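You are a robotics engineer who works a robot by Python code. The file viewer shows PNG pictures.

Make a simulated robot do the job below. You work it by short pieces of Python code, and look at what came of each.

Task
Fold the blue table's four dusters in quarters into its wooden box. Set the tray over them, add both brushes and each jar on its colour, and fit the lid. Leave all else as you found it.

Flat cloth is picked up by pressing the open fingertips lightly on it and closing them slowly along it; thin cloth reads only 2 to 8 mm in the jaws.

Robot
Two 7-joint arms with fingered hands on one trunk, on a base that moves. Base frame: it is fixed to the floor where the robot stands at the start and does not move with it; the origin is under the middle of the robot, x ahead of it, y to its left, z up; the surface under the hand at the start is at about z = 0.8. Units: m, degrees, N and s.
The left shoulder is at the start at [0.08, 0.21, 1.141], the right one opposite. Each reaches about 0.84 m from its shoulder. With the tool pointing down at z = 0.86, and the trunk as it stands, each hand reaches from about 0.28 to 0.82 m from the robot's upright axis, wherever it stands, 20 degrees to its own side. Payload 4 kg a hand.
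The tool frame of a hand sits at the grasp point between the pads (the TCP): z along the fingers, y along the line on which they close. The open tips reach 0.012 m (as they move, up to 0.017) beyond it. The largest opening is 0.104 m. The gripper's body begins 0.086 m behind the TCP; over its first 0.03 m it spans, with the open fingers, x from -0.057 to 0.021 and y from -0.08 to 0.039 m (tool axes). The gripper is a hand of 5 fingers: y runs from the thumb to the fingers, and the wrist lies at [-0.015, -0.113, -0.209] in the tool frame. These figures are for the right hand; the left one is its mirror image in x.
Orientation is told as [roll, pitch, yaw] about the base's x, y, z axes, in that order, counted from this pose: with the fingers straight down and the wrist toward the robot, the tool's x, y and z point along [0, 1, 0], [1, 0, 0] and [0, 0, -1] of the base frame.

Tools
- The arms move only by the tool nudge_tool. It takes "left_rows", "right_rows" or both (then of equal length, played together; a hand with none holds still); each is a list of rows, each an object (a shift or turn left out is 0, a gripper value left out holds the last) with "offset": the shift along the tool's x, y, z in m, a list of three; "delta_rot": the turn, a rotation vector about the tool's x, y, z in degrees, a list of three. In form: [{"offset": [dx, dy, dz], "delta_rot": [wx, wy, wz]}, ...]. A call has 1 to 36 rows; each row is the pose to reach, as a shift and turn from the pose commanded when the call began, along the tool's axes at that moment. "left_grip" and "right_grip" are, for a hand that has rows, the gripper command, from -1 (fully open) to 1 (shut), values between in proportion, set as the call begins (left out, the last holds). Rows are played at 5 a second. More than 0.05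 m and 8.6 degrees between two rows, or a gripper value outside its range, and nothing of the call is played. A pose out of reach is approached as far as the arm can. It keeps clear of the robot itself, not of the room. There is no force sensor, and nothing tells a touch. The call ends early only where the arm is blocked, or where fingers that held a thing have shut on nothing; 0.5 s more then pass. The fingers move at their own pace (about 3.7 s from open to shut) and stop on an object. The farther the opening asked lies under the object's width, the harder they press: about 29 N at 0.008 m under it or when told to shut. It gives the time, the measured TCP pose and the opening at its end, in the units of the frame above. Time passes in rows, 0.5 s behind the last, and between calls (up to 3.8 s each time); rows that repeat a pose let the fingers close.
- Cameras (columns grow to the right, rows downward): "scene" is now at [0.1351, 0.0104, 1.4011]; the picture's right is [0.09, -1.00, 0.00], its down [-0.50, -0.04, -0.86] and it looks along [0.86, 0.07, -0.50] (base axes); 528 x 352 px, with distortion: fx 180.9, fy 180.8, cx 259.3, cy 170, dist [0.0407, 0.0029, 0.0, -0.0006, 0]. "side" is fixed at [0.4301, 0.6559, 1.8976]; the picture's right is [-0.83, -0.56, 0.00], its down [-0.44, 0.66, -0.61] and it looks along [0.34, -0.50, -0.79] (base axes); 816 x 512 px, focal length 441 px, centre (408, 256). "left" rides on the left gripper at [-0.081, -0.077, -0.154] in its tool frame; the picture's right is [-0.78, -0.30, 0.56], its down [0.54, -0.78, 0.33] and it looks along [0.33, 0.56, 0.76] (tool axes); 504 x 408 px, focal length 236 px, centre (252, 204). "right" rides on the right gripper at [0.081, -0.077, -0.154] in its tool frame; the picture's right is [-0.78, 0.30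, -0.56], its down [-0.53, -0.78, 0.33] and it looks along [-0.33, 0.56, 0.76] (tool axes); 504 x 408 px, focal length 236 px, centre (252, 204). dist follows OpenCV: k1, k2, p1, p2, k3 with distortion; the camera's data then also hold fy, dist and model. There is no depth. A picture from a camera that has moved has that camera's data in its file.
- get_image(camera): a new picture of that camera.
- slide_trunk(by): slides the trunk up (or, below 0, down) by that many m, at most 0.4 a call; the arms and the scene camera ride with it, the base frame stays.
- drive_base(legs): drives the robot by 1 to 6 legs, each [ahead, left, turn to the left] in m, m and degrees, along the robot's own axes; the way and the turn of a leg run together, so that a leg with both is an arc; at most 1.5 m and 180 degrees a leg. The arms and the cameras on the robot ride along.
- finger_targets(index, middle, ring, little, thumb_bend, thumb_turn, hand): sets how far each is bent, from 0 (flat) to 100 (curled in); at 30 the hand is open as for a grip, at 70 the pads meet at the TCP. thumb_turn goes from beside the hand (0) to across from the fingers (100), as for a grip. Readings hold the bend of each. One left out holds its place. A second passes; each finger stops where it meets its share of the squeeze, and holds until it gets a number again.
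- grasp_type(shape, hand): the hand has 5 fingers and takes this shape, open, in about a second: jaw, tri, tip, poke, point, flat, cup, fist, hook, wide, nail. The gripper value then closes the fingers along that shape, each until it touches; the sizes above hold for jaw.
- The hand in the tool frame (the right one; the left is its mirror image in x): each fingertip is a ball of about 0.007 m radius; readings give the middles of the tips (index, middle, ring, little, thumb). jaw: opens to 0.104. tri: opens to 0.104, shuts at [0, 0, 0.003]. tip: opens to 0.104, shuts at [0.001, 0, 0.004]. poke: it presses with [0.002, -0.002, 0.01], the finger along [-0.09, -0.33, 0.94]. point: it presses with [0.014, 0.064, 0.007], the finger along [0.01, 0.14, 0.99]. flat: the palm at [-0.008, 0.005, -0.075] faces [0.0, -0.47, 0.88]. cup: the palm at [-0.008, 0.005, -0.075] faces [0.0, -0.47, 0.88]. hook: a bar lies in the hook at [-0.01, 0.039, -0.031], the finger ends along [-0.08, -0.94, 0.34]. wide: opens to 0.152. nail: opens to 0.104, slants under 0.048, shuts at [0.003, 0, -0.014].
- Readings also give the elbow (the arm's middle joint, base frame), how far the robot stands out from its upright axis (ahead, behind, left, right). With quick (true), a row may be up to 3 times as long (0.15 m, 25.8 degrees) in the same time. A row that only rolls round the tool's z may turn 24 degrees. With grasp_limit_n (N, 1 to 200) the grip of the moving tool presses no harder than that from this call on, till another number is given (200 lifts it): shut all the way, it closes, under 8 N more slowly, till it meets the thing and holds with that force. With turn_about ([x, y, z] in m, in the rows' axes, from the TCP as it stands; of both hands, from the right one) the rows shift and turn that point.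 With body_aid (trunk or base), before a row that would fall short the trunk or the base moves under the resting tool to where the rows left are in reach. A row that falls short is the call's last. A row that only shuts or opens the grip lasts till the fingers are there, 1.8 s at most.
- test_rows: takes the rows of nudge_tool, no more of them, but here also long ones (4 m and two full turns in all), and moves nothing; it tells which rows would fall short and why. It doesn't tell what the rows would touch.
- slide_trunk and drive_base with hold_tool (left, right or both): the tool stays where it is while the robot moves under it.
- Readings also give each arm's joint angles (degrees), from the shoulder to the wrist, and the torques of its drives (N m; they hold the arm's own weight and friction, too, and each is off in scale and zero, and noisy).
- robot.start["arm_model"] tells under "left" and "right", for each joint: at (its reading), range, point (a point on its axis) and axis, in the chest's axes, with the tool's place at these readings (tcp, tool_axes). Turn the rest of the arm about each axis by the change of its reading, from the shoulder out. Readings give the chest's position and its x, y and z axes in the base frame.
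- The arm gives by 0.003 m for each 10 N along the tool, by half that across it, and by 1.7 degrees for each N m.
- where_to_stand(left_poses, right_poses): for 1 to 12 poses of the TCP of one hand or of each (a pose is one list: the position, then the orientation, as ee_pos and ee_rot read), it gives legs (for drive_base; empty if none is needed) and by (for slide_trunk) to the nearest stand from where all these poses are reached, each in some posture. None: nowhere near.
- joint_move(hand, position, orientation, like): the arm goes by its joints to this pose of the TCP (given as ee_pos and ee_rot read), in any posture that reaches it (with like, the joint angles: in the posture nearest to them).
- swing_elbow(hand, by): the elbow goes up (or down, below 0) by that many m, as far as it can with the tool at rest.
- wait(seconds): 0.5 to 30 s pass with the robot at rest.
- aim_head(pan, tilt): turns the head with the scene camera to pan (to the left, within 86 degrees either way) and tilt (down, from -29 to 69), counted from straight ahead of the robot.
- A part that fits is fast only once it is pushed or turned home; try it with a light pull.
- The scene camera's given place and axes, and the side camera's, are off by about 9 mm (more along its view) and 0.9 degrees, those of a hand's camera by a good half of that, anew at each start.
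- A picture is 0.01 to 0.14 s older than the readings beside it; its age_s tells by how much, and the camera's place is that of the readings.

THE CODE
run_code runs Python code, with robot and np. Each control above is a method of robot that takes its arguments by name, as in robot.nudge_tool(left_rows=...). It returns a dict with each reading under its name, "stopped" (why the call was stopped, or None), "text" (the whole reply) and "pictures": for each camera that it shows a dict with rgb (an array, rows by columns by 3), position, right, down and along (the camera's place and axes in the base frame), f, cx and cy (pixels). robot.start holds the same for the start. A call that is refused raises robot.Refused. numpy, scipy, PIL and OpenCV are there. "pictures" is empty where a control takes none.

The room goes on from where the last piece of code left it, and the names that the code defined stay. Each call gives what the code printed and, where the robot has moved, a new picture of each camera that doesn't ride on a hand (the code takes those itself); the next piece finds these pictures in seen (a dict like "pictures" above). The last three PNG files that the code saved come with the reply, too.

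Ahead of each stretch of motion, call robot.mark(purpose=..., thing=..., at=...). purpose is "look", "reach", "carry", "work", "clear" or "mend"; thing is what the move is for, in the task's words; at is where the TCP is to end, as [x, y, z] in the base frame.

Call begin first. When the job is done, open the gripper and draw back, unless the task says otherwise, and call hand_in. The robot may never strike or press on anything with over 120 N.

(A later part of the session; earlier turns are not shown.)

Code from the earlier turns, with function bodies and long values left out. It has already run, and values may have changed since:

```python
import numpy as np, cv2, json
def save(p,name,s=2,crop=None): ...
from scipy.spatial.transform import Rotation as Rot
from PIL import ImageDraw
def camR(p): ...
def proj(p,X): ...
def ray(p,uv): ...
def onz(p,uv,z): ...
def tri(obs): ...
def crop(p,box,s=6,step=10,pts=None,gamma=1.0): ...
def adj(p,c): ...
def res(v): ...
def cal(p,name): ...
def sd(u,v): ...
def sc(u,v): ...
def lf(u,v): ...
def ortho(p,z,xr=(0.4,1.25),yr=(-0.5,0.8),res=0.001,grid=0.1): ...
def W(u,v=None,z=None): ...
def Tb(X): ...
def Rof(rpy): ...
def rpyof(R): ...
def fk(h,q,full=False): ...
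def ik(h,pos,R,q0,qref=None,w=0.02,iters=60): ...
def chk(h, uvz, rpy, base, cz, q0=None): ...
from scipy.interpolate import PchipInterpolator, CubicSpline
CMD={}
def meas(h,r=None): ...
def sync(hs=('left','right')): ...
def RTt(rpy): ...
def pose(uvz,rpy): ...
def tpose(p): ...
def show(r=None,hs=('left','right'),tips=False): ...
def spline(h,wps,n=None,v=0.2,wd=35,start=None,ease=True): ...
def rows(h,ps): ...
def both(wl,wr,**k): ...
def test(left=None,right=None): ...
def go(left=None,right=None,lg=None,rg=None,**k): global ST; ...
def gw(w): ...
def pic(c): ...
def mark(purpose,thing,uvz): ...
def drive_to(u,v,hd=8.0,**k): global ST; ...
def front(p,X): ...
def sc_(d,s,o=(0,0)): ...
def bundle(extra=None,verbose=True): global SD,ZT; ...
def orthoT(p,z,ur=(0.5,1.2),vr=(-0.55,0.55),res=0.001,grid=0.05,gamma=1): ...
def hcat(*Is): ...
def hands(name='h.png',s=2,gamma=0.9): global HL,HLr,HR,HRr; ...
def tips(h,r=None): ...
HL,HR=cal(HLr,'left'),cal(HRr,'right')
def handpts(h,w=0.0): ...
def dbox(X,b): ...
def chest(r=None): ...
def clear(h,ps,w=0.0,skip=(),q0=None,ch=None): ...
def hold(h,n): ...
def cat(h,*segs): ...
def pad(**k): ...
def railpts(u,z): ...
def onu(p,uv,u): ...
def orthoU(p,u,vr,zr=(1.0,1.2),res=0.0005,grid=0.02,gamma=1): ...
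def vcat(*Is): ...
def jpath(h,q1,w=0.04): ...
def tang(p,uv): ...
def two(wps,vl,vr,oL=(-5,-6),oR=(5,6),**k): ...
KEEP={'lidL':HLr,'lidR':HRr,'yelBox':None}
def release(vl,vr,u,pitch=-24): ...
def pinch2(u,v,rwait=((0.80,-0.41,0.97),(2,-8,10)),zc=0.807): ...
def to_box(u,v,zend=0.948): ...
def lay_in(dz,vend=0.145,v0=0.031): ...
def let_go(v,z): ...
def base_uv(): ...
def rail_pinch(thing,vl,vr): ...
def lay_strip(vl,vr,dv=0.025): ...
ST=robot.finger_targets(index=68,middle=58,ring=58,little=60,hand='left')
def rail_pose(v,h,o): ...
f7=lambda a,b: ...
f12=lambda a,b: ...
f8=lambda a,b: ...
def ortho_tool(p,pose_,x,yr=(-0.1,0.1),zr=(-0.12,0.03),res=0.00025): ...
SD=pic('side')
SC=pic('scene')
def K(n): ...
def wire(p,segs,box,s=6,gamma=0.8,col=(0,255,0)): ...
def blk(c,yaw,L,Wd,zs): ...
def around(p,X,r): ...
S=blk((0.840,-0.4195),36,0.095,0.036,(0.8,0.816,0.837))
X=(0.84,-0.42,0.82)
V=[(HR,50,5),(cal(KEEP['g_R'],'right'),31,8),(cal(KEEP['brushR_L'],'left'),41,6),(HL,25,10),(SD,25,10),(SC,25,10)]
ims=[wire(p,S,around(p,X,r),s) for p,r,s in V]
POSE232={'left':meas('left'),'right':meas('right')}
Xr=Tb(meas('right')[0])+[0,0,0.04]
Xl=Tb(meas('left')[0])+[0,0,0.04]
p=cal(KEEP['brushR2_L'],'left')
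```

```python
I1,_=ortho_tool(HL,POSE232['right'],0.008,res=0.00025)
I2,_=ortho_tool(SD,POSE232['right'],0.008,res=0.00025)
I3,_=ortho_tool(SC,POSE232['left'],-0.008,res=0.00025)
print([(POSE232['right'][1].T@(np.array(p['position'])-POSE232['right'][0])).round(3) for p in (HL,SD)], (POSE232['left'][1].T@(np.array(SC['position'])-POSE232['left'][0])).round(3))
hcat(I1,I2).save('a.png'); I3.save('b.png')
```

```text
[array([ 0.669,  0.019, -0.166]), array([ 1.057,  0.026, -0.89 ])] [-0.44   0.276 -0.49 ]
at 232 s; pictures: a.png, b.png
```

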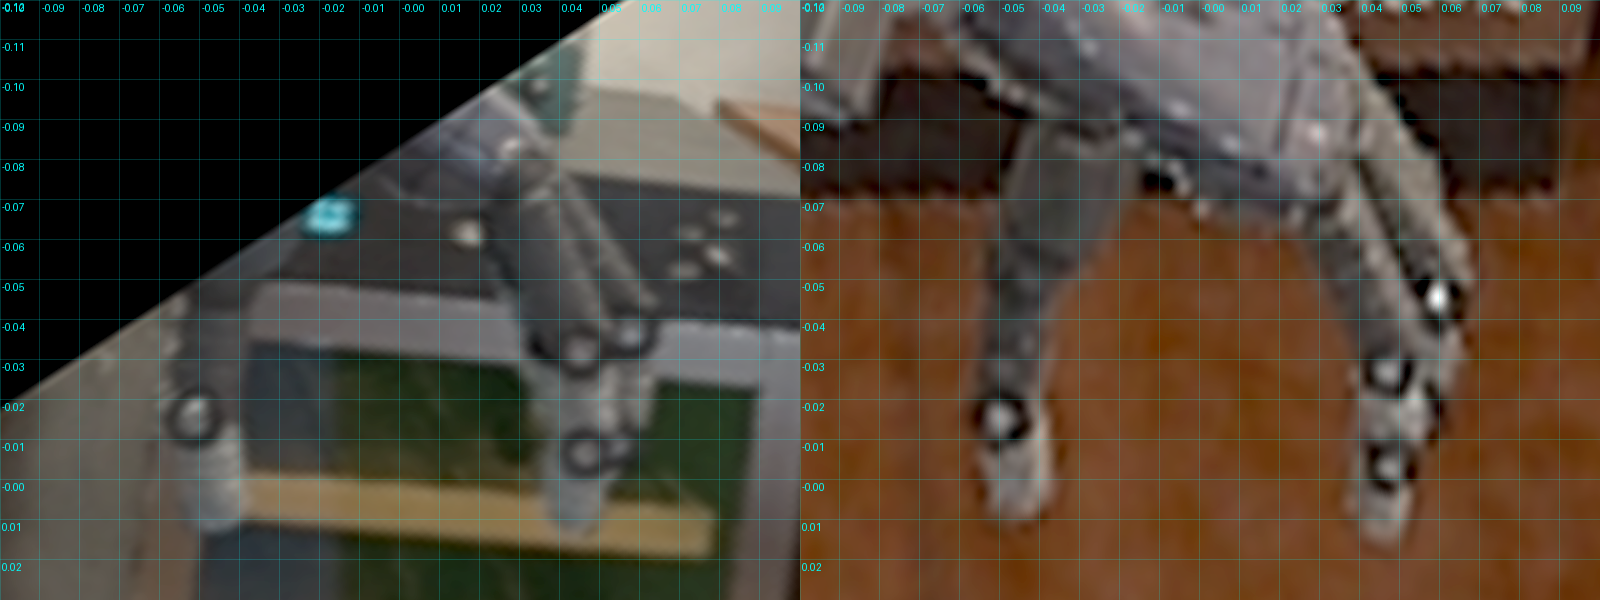

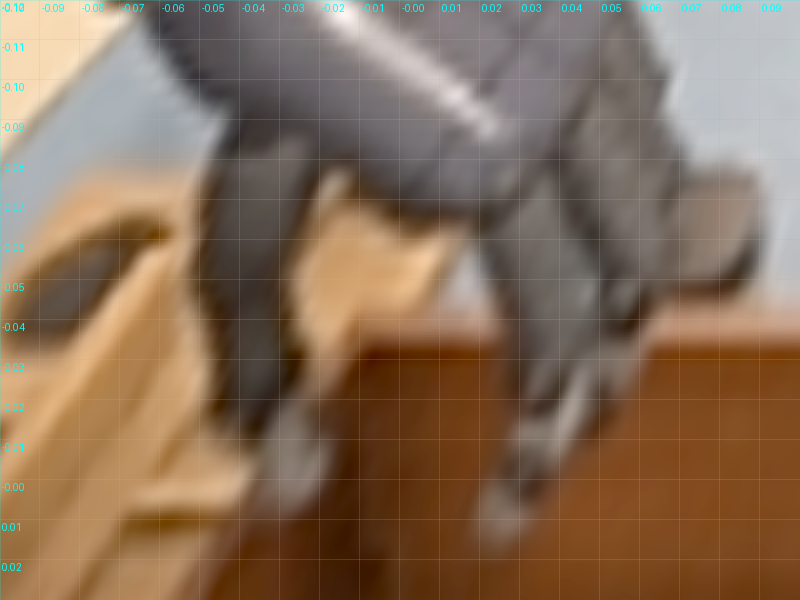

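```python
for base in [(0.32,-0.11),(0.30,-0.10)]:
  print(base)
  for h,uvz,rpy in [('left',(0.915,0.382,0.838),(0,0,92)),('left',(0.915,0.382,0.985),(0,0,92)),('left',(0.7715,0.118,0.99),(0,0,0)),('left',(0.7715,0.118,0.9),(0,0,0)),
     ('left',(0.735,0.36,0.83),(0,0,8)),('left',(0.7235,0.18,0.9),(0,12,0)),('left',(0.7235,0.18,0.99),(0,12,0)),('left',(0.601,0.337,0.83),(0,0,30)),('left',(0.8185,0.192,0.9),(0,0,50)),('left',(0.983,0.197,0.83),(0,0,-15)),('left',(0.8185,0.044,0.9),(0,0,-50)),
     ('right',(0.84,-0.42,0.83),(0,0,36)),('right',(0.7235,0.056,0.9),(0,12,0)),('right',(0.7235,0.056,0.99),(0,12,0)),('right',(0.96,-0.451,0.83),(0,0,30)),('right',(0.8185,0.118,0.9),(0,0,55)),('right',(0.994,-0.191,0.84),(0,0,10)),('right',(0.7715,0.118,1.0),(0,0,0))]:
    print('   ',uvz,rpy,chk(h,uvz,rpy,base,1.25,q0=[30,45,-40,80,0,-85,30] if h=='left' else [-30,45,40,80,0,-85,-30]))
```

```text
(0.32, -0.11)
    (0.915, 0.382, 0.838) (0, 0, 92) left e=0.000/0.0 q=[20.0, 55.0, -7.0, 28.0, -31.0, -76.0, 82.0] elbow=[0.62 0.18 1.06]
    (0.915, 0.382, 0.985) (0, 0, 92) left e=0.000/0.0 q=[16.0, 61.0, 5.0, 46.0, -40.0, -93.0, 66.0] elbow=[0.64 0.17 1.09]
    (0.7715, 0.118, 0.99) (0, 0, 0) left e=0.000/0.0 q=[26.0, 20.0, -22.0, 119.0, 10.0, -101.0, 2.0] elbow=[0.47 0.14 0.96]
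    (0.7715, 0.118, 0.9) (0, 0, 0) left e=0.000/0.0 q=[22.0, 5.0, -16.0, 113.0, 5.0, -81.0, -5.0] elbow=[0.4  0.11 0.95]
    (0.735, 0.36, 0.83) (0, 0, 8) left e=0.000/0.0 q=[48.0, 14.0, 2.0, 88.0, 24.0, -75.0, -42.0] elbow=[0.43 0.14 0.95]
    (0.7235, 0.18, 0.9) (0, 12, 0) left e=0.000/0.0 q=[32.0, 10.0, -13.0, 112.0, 10.0, -98.0, -15.0] elbow=[0.42 0.12 0.95]
    (0.7235, 0.18, 0.99) (0, 12, 0) left e=0.000/0.0 q=[53.0, 30.0, -39.0, 117.0, 26.0, -113.0, 2.0] elbow=[0.47 0.22 0.98]
    (0.601, 0.337, 0.83) (0, 0, 30) left e=0.000/0.0 q=[40.0, -11.0, 20.0, 112.0, 22.0, -69.0, -30.0] elbow=[0.34 0.05 0.96]
    (0.8185, 0.192, 0.9) (0, 0, 50) left e=0.000/0.0 q=[7.0, 18.0, -5.0, 97.0, -25.0, -90.0, 43.0] elbow=[0.47 0.11 0.96]
    (0.983, 0.197, 0.83) (0, 0, -15) left e=0.000/0.0 q=[23.0, 46.0, -16.0, 43.0, 31.0, -56.0, -33.0] elbow=[0.58 0.18 1.03]
    (0.8185, 0.044, 0.9) (0, 0, -50) left e=0.000/0.0 q=[34.0, 27.0, -36.0, 92.0, 42.0, -85.0, -40.0] elbow=[0.49 0.18 0.98]
    (0.84, -0.42, 0.83) (0, 0, 36) right e=0.000/0.0 q=[17.0, 25.0, 13.0, 74.0, 28.0, -84.0, -65.0] elbow=[ 0.5  -0.35  0.97]
    (0.7235, 0.056, 0.9) (0, 12, 0) right e=0.000/0.0 q=[-61.0, 39.0, 11.0, 72.0, -26.0, -94.0, 46.0] elbow=[ 0.48 -0.17  1.  ]
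    (0.7235, 0.056, 0.99) (0, 12, 0) right e=0.000/0.0 q=[-68.0, 50.0, 23.0, 76.0, -37.0, -103.0, 35.0] elbow=[ 0.47 -0.12  1.04]
    (0.96, -0.451, 0.83) (0, 0, 30) right e=0.000/0.0 q=[17.0, 49.0, 16.0, 38.0, 21.0, -68.0, -65.0] elbow=[ 0.6  -0.38  1.04]
    (0.8185, 0.118, 0.9) (0, 0, 55) right e=0.000/0.0 q=[-42.0, 48.0, -0.0, 53.0, 9.0, -65.0, -13.0] elbow=[ 0.55 -0.18  1.03]
    (0.994, -0.191, 0.84) (0, 0, 10) right e=0.000/0.0 q=[-17.0, 45.0, 13.0, 46.0, -7.0, -54.0, -3.0] elbow=[ 0.59 -0.26  1.03]
    (0.7715, 0.118, 1.0) (0, 0, 0) right e=0.000/0.0 q=[-64.0, 56.0, 11.0, 60.0, -38.0, -91.0, 47.0] elbow=[ 0.5  -0.11  1.07]
(0.3, -0.1)
    (0.915, 0.382, 0.838) (0, 0, 92) left e=0.000/0.0 q=[19.0, 61.0, -12.0, 17.0, -27.0, -73.0, 87.0] elbow=[0.62 0.19 1.09]
    (0.915, 0.382, 0.985) (0, 0, 92) left e=0.000/0.0 q=[17.0, 65.0, 1.0, 38.0, -36.0, -92.0, 70.0] elbow=[0.63 0.18 1.11]
    (0.7715, 0.118, 0.99) (0, 0, 0) left e=0.000/0.0 q=[24.0, 23.0, -22.0, 115.0, 9.0, -100.0, 4.0] elbow=[0.47 0.16 0.97]
    (0.7715, 0.118, 0.9) (0, 0, 0) left e=0.000/0.0 q=[21.0, 9.0, -17.0, 109.0, 4.0, -81.0, -2.0] elbow=[0.4  0.12 0.95]
    (0.735, 0.36, 0.83) (0, 0, 8) left e=0.000/0.0 q=[46.0, 15.0, -1.0, 87.0, 23.0, -73.0, -39.0] elbow=[0.42 0.15 0.96]
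    (0.7235, 0.18, 0.9) (0, 12, 0) left e=0.000/0.0 q=[31.0, 13.0, -16.0, 109.0, 10.0, -97.0, -12.0] elbow=[0.42 0.14 0.95]
    (0.7235, 0.18, 0.99) (0, 12, 0) left e=0.000/0.0 q=[49.0, 32.0, -39.0, 114.0, 26.0, -111.0, 5.0] elbow=[0.46 0.23 0.99]
    (0.601, 0.337, 0.83) (0, 0, 30) left e=0.000/0.0 q=[38.0, -10.0, 16.0, 112.0, 18.0, -68.0, -25.0] elbow=[0.32 0.06 0.96]
    (0.8185, 0.192, 0.9) (0, 0, 50) left e=0.000/0.0 q=[4.0, 22.0, -4.0, 93.0, -26.0, -89.0, 44.0] elbow=[0.47 0.12 0.96]
    (0.983, 0.197, 0.83) (0, 0, -15) left e=0.000/0.0 q=[19.0, 50.0, -14.0, 36.0, 31.0, -53.0, -33.0] elbow=[0.58 0.19 1.04]
    (0.8185, 0.044, 0.9) (0, 0, -50) left e=0.000/0.0 q=[30.0, 30.0, -36.0, 87.0, 42.0, -82.0, -38.0] elbow=[0.49 0.19 0.98]
    (0.84, -0.42, 0.83) (0, 0, 36) right e=0.000/0.0 q=[18.0, 30.0, 13.0, 68.0, 27.0, -82.0, -66.0] elbow=[ 0.5  -0.35  0.98]
    (0.7235, 0.056, 0.9) (0, 12, 0) right e=0.000/0.0 q=[-59.0, 40.0, 12.0, 71.0, -26.0, -92.0, 43.0] elbow=[ 0.46 -0.16  1.01]
    (0.7235, 0.056, 0.99) (0, 12, 0) right e=0.000/0.0 q=[-66.0, 50.0, 23.0, 75.0, -37.0, -101.0, 33.0] elbow=[ 0.46 -0.11  1.05]
    (0.96, -0.451, 0.83) (0, 0, 30) right e=0.000/0.0 q=[19.0, 56.0, 18.0, 26.0, 19.0, -63.0, -68.0] elbow=[ 0.6  -0.38  1.07]
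    (0.8185, 0.118, 0.9) (0, 0, 55) right e=0.000/0.0 q=[-40.0, 50.0, 1.0, 50.0, 10.0, -64.0, -17.0] elbow=[ 0.54 -0.17  1.04]
    (0.994, -0.191, 0.84) (0, 0, 10) right e=0.000/0.0 q=[-14.0, 50.0, 13.0, 39.0, -7.0, -51.0, -5.0] elbow=[ 0.59 -0.25  1.04]
    (0.7715, 0.118, 1.0) (0, 0, 0) right e=0.000/0.0 q=[-61.0, 56.0, 11.0, 59.0, -38.0, -89.0, 45.0] elbow=[ 0.49 -0.1   1.07]
at 232 s; pictures: none, as the robot has not moved
```

```python
mark('reach','tray',(0.885,0.188,0.996))
r=drive_to(0.325,-0.10,8.0,hold_tool='right')
show()
hands()
KEEP['L_a']=HLr; KEEP['R_a']=HRr
hcat(crop(HL,(0,0,504,408),2,40),crop(HR,(0,0,504,408),2,40)).save('a.png')
```

```text
t 235.6 stopped None base [ 0.329 -0.097] 8.2 chest z 1.2537
  left [0.8846 0.1873 0.996 ] [  0.1   0.2 -90. ] dev mm [0. 0. 0.] w 0.0437 q [46.5, 85.6, -92.6, 50.9, 125.2, -83.3, -89.5] elb [0.6  0.34 1.23]
  right [ 0.8005 -0.4087  0.9702] [ 2.1 -8.2 10. ] dev mm [0. 0. 0.] w 0.0738 q [-20.8, 31.0, 64.3, 111.1, 10.0, -99.2, -52.0] elb [ 0.54 -0.24  0.99]
at 236 s; pictures: scene, side
```

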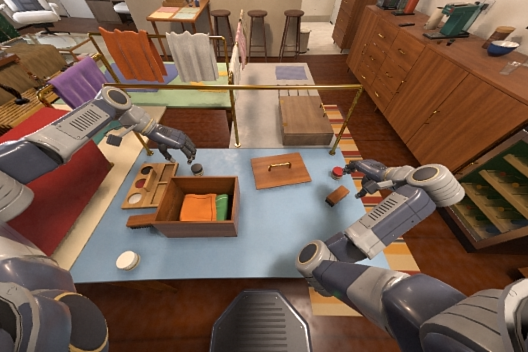

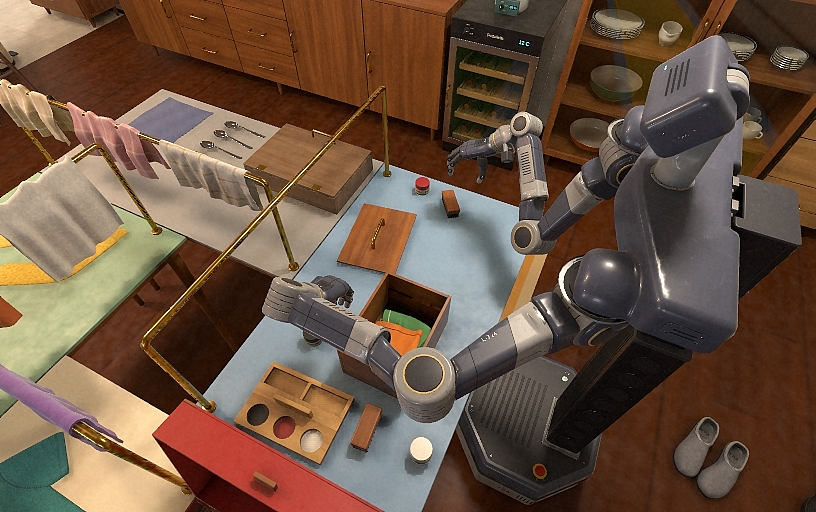

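```python
def rect(u0,u1,v0,v1,z): 
    C=[(u0,v0,z),(u0,v1,z),(u1,v1,z),(u1,v0,z)]; return [(np.array(C[i]),np.array(C[(i+1)%4])) for i in range(4)]
def circ(c,r,z,n=24):
    a=np.linspace(0,2*np.pi,n+1); X=np.c_[c[0]+r*np.cos(a),c[1]+r*np.sin(a),np.full(n+1,z)]; return list(zip(X[:-1],X[1:]))
BOXS=rect(0.679,0.864,-0.009,0.2455,0.93)+rect(0.686,0.857,-0.002,0.239,0.93)
S=BOXS+circ((0.983,0.197),0.023,0.838)+circ((0.983,0.197),0.023,0.8)+blk((0.915,0.382),2.35+90,0.1,0.012,(0.812,0.848))+blk((0.916,0.3815),92.35,0.2365,0.1655,(0.812,))
wire(HL,S,(100,60,504,408),4).save('a.png')
pl=spline('left',[((0.90,0.24,1.0),(0,0,-30)),((0.91,0.32,0.985),(0,0,40)),((0.915,0.378,0.93),(0,0,92.35))],v=0.2,wd=50)
print(len(pl)); r=test(left=pl); clear('left',pl,0.044)
```

```text
147
Traceback (most recent call last):
  File "code85", line 10, in <module>
    print(len(pl)); r=test(left=pl); clear('left',pl,0.044)
                      ~~~~^^^^^^^^^
  File "code8", line 51, in test
    r=robot.test_rows(**a); print(r['text']); return r
Refused: the rows must be a list of 1 to 36 entries
at 236 s; pictures: a.png
```

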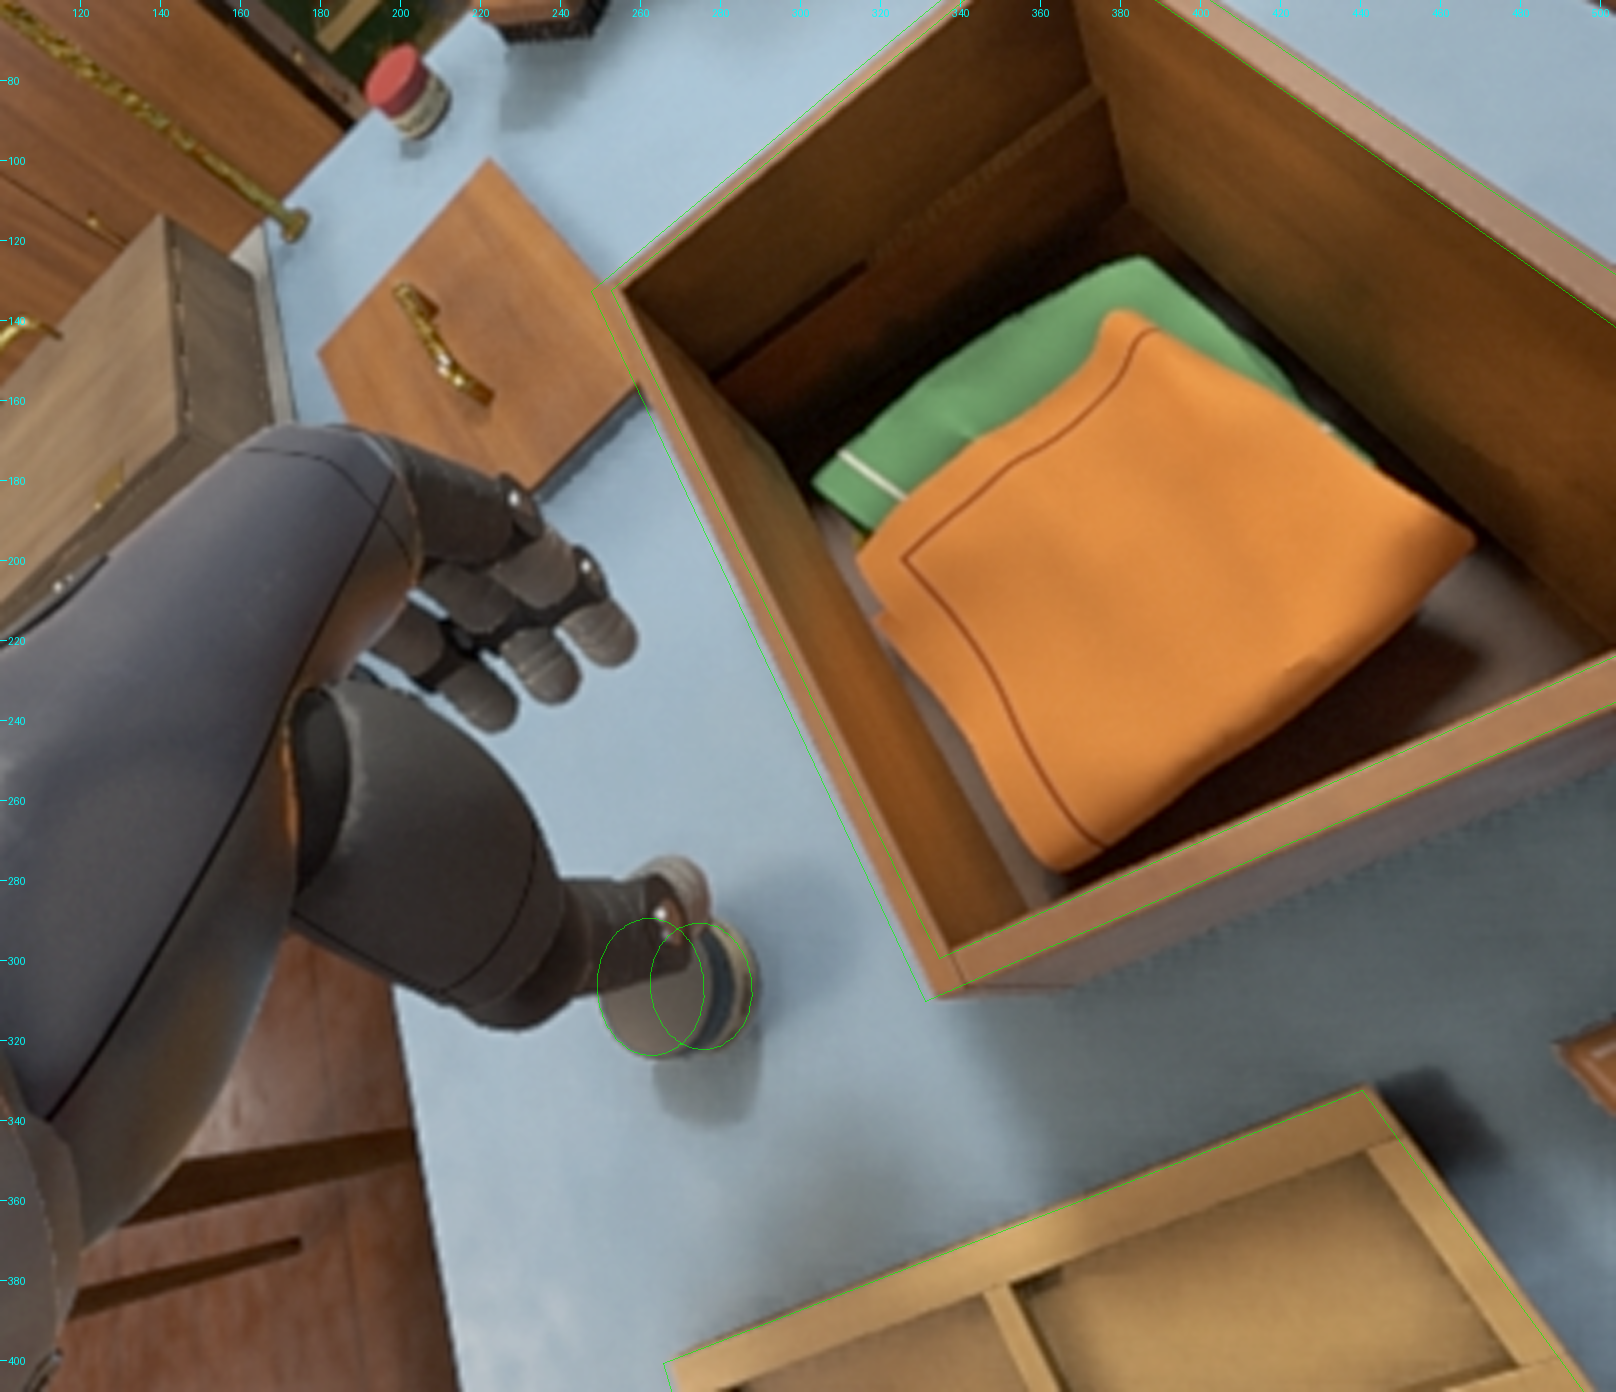

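```python
mark('reach','tray',(0.915,0.382,0.838))
ST=robot.grasp_type(shape='tri',hand='left')
mark('reach','right brush',(0.84,-0.42,0.83))
ST=robot.grasp_type(shape='tri',hand='right')
show(tips=True)
hands(); SD=pic('side'); SC=pic('scene')
POSEtri={'left':meas('left'),'right':meas('right')}; KEEP['L_tri']=HLr; KEEP['R_tri']=HRr
I1,_=ortho_tool(HL,POSEtri['right'],0.008,res=0.00025)
I2,_=ortho_tool(SD,POSEtri['right'],0.008,res=0.00025)
hcat(I1,I2).save('a.png')
hcat(crop(HR,(180,140,380,340),5,20,gamma=0.55,pts=proj(HR,tips('right'))),crop(SC,around(SC,Tb(meas('left')[0])+[0,0,0.04],35),12,20,gamma=0.6,pts=proj(SC,tips('left')))).save('b.png')
```

```text
t 237.5 stopped None base [ 0.329 -0.097] 8.2 chest z 1.2537
  left [0.8849 0.1876 0.9956] [  0.1   0.2 -90. ] dev mm [ 0.3  0.3 -0.4] w 0.0969 q [46.4, 85.6, -92.6, 50.8, 125.2, -83.3, -89.5] elb [0.6  0.34 1.23]
    bend [30.0, 30.0, 95.0, 96.0, 35.0, 97.0] tips [[-0.0088, 0.0589, 0.0033], [0.0087, 0.0594, 0.0036], [0.025, -0.0072, -0.0544], [0.0367, -0.0083, -0.0627], [0.0, -0.059, 0.0013]] tq [1.71, 16.2, 4.37, 1.38, 0.84, 0.13, -0.02]
  right [ 0.8011 -0.4085  0.9701] [ 2.  -8.1 10. ] dev mm [ 0.6  0.2 -0.1] w 0.0976 q [-20.8, 31.0, 64.3, 111.0, 9.9, -99.1, -52.0] elb [ 0.54 -0.24  0.99]
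    bend [31.0, 30.0, 92.0, 93.0, 33.0, 98.0] tips [[0.0076, 0.0581, 0.0037], [-0.0086, 0.0586, 0.0042], [-0.0254, -0.0083, -0.0512], [-0.035, -0.0092, -0.0569], [0.0004, -0.059, 0.0017]] tq [0.24, 7.81, -2.8, 3.91, 0.66, 0.55, -0.08]
at 239 s; pictures: scene, side, a.png, b.png
```

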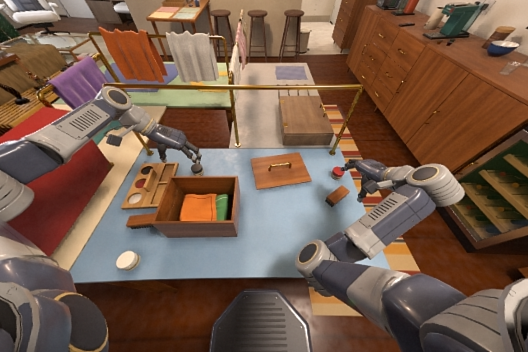

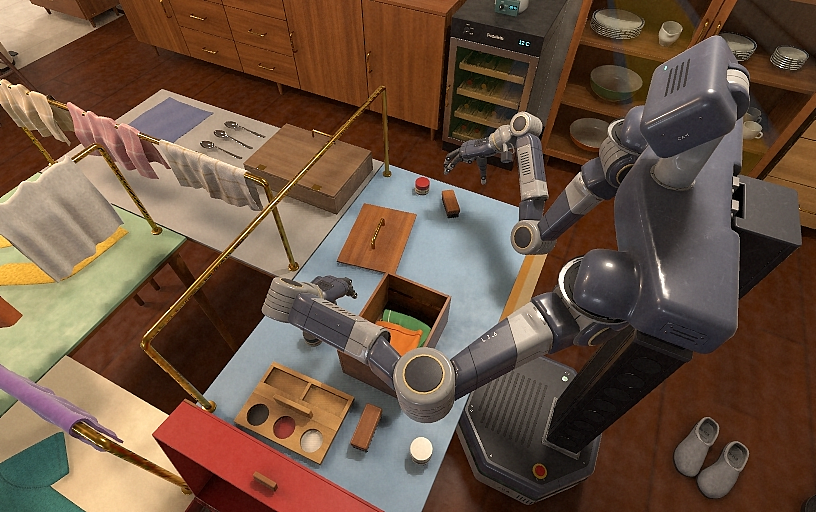

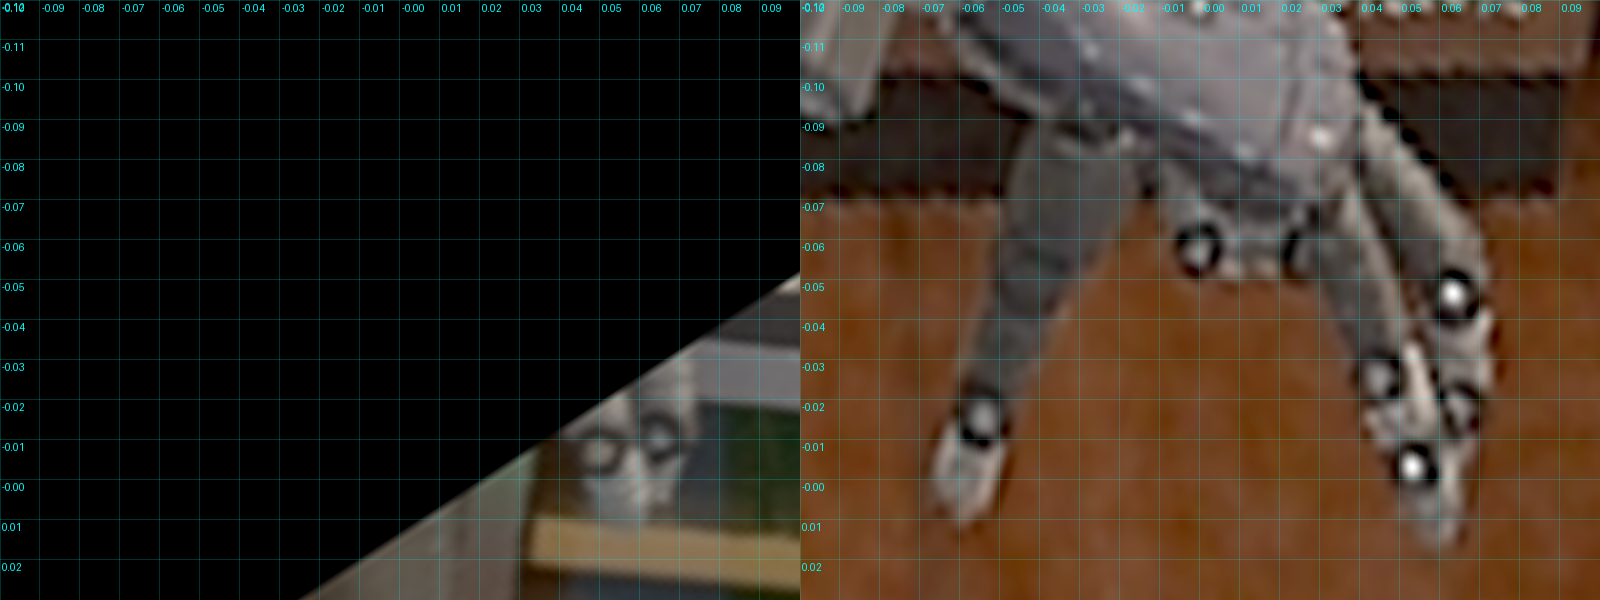

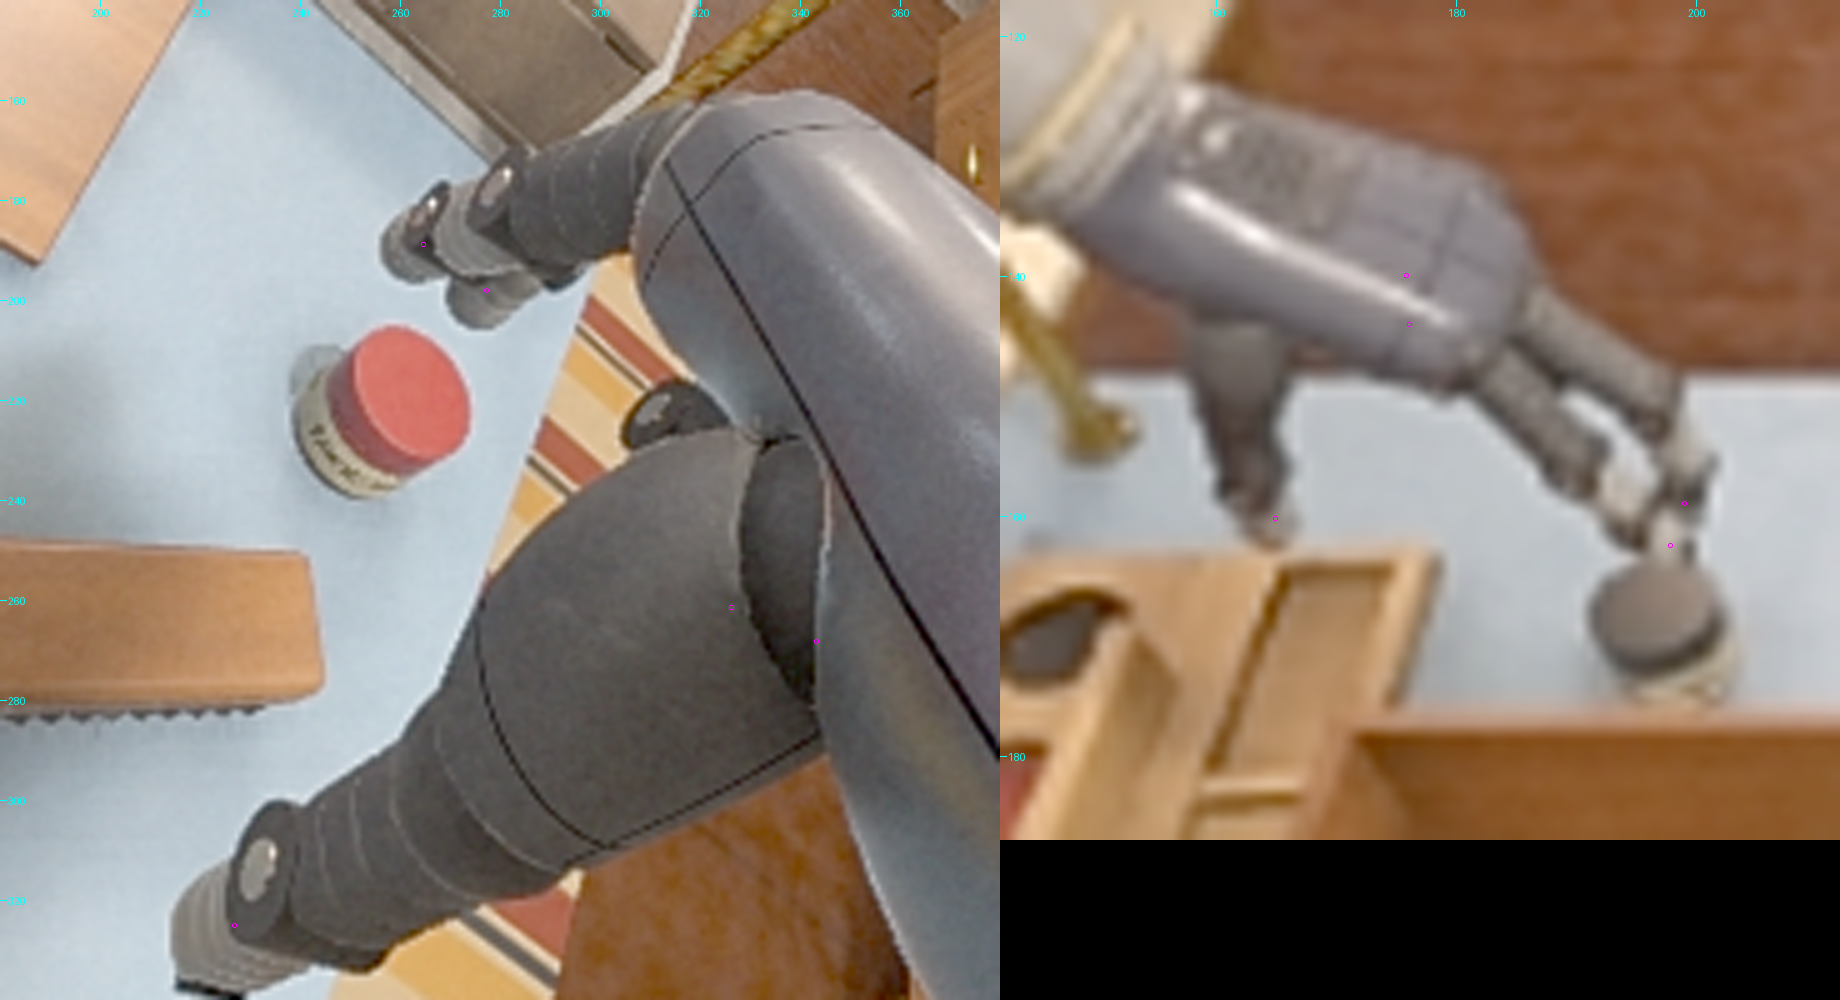

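```python
def sp2(h,wps,n=None,v=0.2,wd=38,start=None,ease=True,ease_in=True,ease_out=True):
    """as spline, but the table-frame rpy is interpolated as numbers (for long turns)"""
    p0=start or CMD[h]; a,b=tpose(p0)
    X=np.array([a]+[w[0] for w in wps],float); E=np.array([b]+[w[1] for w in wps],float)
    dl=np.linalg.norm(np.diff(X,axis=0),axis=1); da=np.linalg.norm(np.diff(E,axis=0),axis=1)
    s=np.r_[0,np.cumsum(np.maximum(np.maximum(dl/v,da/wd),1e-3))]
    fx=PchipInterpolator(s,X); fe=PchipInterpolator(s,E)
    auto=n is None
    if auto: n=max(2,int(np.ceil(s[-1]*5*1.15)))
    while True:
        t=np.arange(1,n+1)/n
        if ease:
            k=min(0.3,3.0/n); tt=np.linspace(0,1,400); w=np.ones_like(tt)
            if ease_in: w=np.minimum(w,0.35+0.65*tt/k)
            if ease_out: w=np.minimum(w,0.3+0.7*(1-tt)/k)
            c=np.r_[0,np.cumsum((w[1:]+w[:-1])/2)]; t=np.interp(t,tt,c/c[-1])
        out=[pose(fx(k*s[-1]),fe(k*s[-1])) for k in t]
        al=[p0]+out
        ok=all(np.linalg.norm(b[0]-a[0])<0.049 and np.degrees(Rot.from_matrix(a[1].T@b[1]).magnitude())<8.4 for a,b in zip(al,al[1:]))
        if ok or not auto: return out
        n+=1
pl=sp2('left',[((0.935,0.27,0.99),(0,0,0)),((0.925,0.355,0.945),(0,0,62)),((0.915,0.382,0.895),(0,0,92.35))])
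pr=sp2('right',[((0.8465,-0.4284,0.885),(0,5,36))],n=14)
print(len(pl))
pp=pad(left=pl,right=pr)
r=test(**pp); clear('left',pl,0.044); clear('right',pr,0.06)
```

```text
28
left hand would fall short: row 28 (row 28: joint 4 at its end (1 is at the shoulder); short by 0.005 m and 213.0 degrees; another posture of the arm reaches the last pose; with body_aid the robot looks for a place from which the rows are in reach)
left fingertips at the last pose, as now bent (base frame): [[0.851, 0.565, 0.891], [0.835, 0.562, 0.89], [0.83, 0.494, 0.949], [0.818, 0.491, 0.956], [0.864, 0.448, 0.893]]
right fingertips at the last pose, as now bent (base frame): [[0.934, -0.262, 0.877], [0.946, -0.273, 0.875], [0.914, -0.327, 0.94], [0.922, -0.336, 0.946], [0.855, -0.349, 0.888]]
left ikerr 0.000 q [40.0, 67.0, -75.0, 44.0, 27.0, -88.0, 98.0] {}
right ikerr 0.000 q [2.0, 36.0, 39.0, 78.0, 9.0, -98.0, -71.0] {}
at 241 s; pictures: scene, side
```

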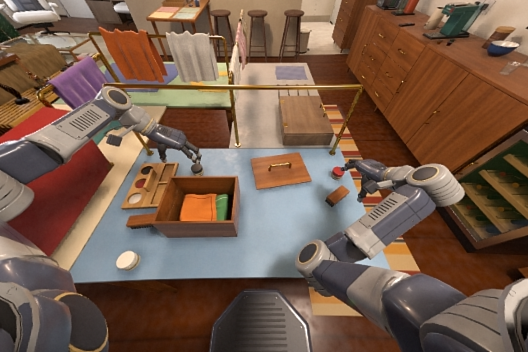

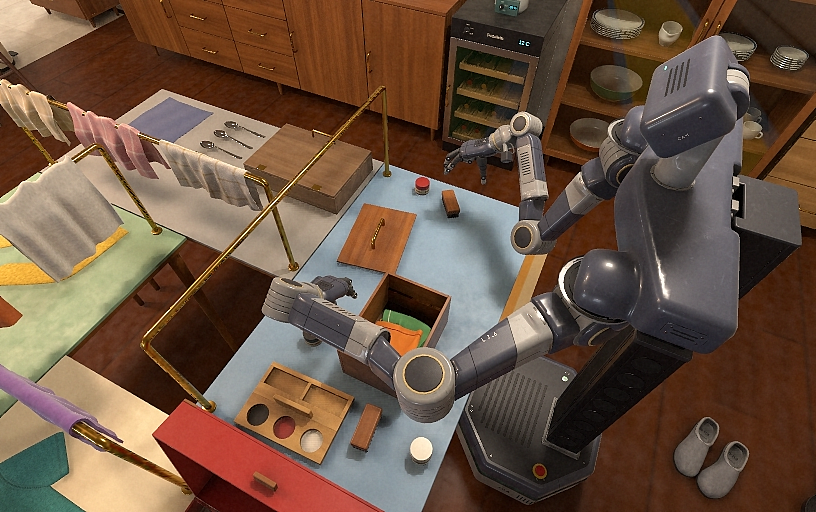

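```python
def rows(h,ps):
    p0,R0=CMD[h]; out=[]; prev=np.zeros(3)
    for p,R in ps:
        w=np.degrees(Rot.from_matrix(R0.T@R).as_rotvec()); n=np.linalg.norm(w)
        if n>90:
            w2=w*(n-360)/n
            if np.linalg.norm(w2-prev)<np.linalg.norm(w-prev): w=w2
        prev=w
        out.append({'offset':(R0.T@(p-p0)).round(5).tolist(),'delta_rot':w.round(3).tolist()})
    return out
r=test(**pp)
```

```text
every row is in reach
left fingertips at the last pose, as now bent (base frame): [[0.851, 0.565, 0.891], [0.835, 0.562, 0.89], [0.83, 0.494, 0.949], [0.818, 0.491, 0.956], [0.864, 0.448, 0.893]]
right fingertips at the last pose, as now bent (base frame): [[0.934, -0.262, 0.877], [0.946, -0.273, 0.875], [0.914, -0.327, 0.94], [0.922, -0.336, 0.946], [0.855, -0.349, 0.888]]
at 243 s; pictures: scene, side
```

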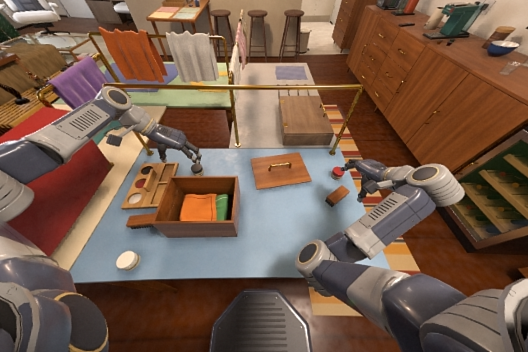

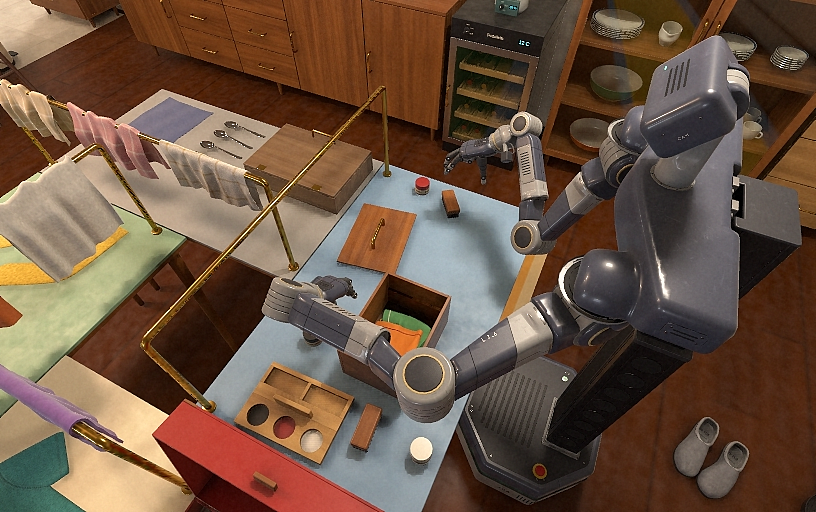

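```python
pr=sp2('right',[((0.8465,-0.4284,0.885),(0,5,36))],n=len(pl))
mark('reach','tray',(0.915,0.382,0.895))
go(left=pl,right=pr,lg=gw(0.04),rg=gw(0.06),grasp_limit_n=15)
show(tips=True)
hands(); KEEP['L_pre']=HLr; KEEP['R_pre']=HRr
def trayS(c,yaw,zt):
    # yaw = direction of the holes' side (tool y when gripped); zt = top face
    a=np.radians(yaw); ey=np.array([np.cos(a),np.sin(a)]); ex=np.array([np.sin(a),-np.cos(a)]); c=np.array(c)
    S=blk(c,yaw,0.2365,0.1655,(zt,))+blk(c,yaw,0.1,0.012,(zt,zt+0.036))
    for k in(-1,0,1): S+=circ(c+0.047*ey+k*0.074*ex,0.026,zt)
    for k in(-1,1): S+=blk(c-0.048*ey+k*0.056*ex,yaw,0.104,0.045,(zt,))
    return S
wire(HL,trayS((0.9155,0.382),92.35,0.812),(104,80,504,408),4).save('a.png')
wire(HR,blk((0.840,-0.4195),36,0.095,0.037,(0.8,0.816,0.837)),(130,130,380,380),4).save('b.png')
```

```text
t 250.6 stopped None base [ 0.329 -0.097] 8.2 chest z 1.2538
  left [0.9153 0.3818 0.8946] [ 0.   0.2 92.3] dev mm [ 0.3 -0.2 -0.4] w 0.0388 q [31.9, 55.4, -38.4, 45.4, -6.0, -90.6, 85.2] elb [0.6  0.25 1.07]
    bend [54.0, 54.0, 95.0, 96.0, 55.0, 100.0] tips [[-0.0092, 0.027, 0.004], [0.0096, 0.0284, 0.0038], [0.0247, -0.0069, -0.056], [0.0356, -0.0077, -0.0622], [-0.0002, -0.0286, 0.0022]] tq [2.0, 15.71, 1.4, 5.5, -0.74, 0.3, 0.0]
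  right [ 0.8464 -0.4291  0.8844] [-0.2  4.9 35.9] dev mm [-0.1 -0.7 -0.6] w 0.0612 q [-3.3, 38.5, 48.9, 79.1, 3.3, -98.2, -75.9] elb [ 0.58 -0.28  1.01]
    bend [47.0, 47.0, 95.0, 96.0, 46.0, 100.0] tips [[0.0078, 0.0372, 0.004], [-0.0085, 0.0366, 0.0038], [-0.0247, -0.0071, -0.055], [-0.0367, -0.008, -0.0623], [-0.0003, -0.0363, 0.0033]] tq [0.5, 11.65, -2.73, 4.09, 0.62, 0.2, -0.1]
at 251 s; pictures: scene, side, a.png, b.png
```

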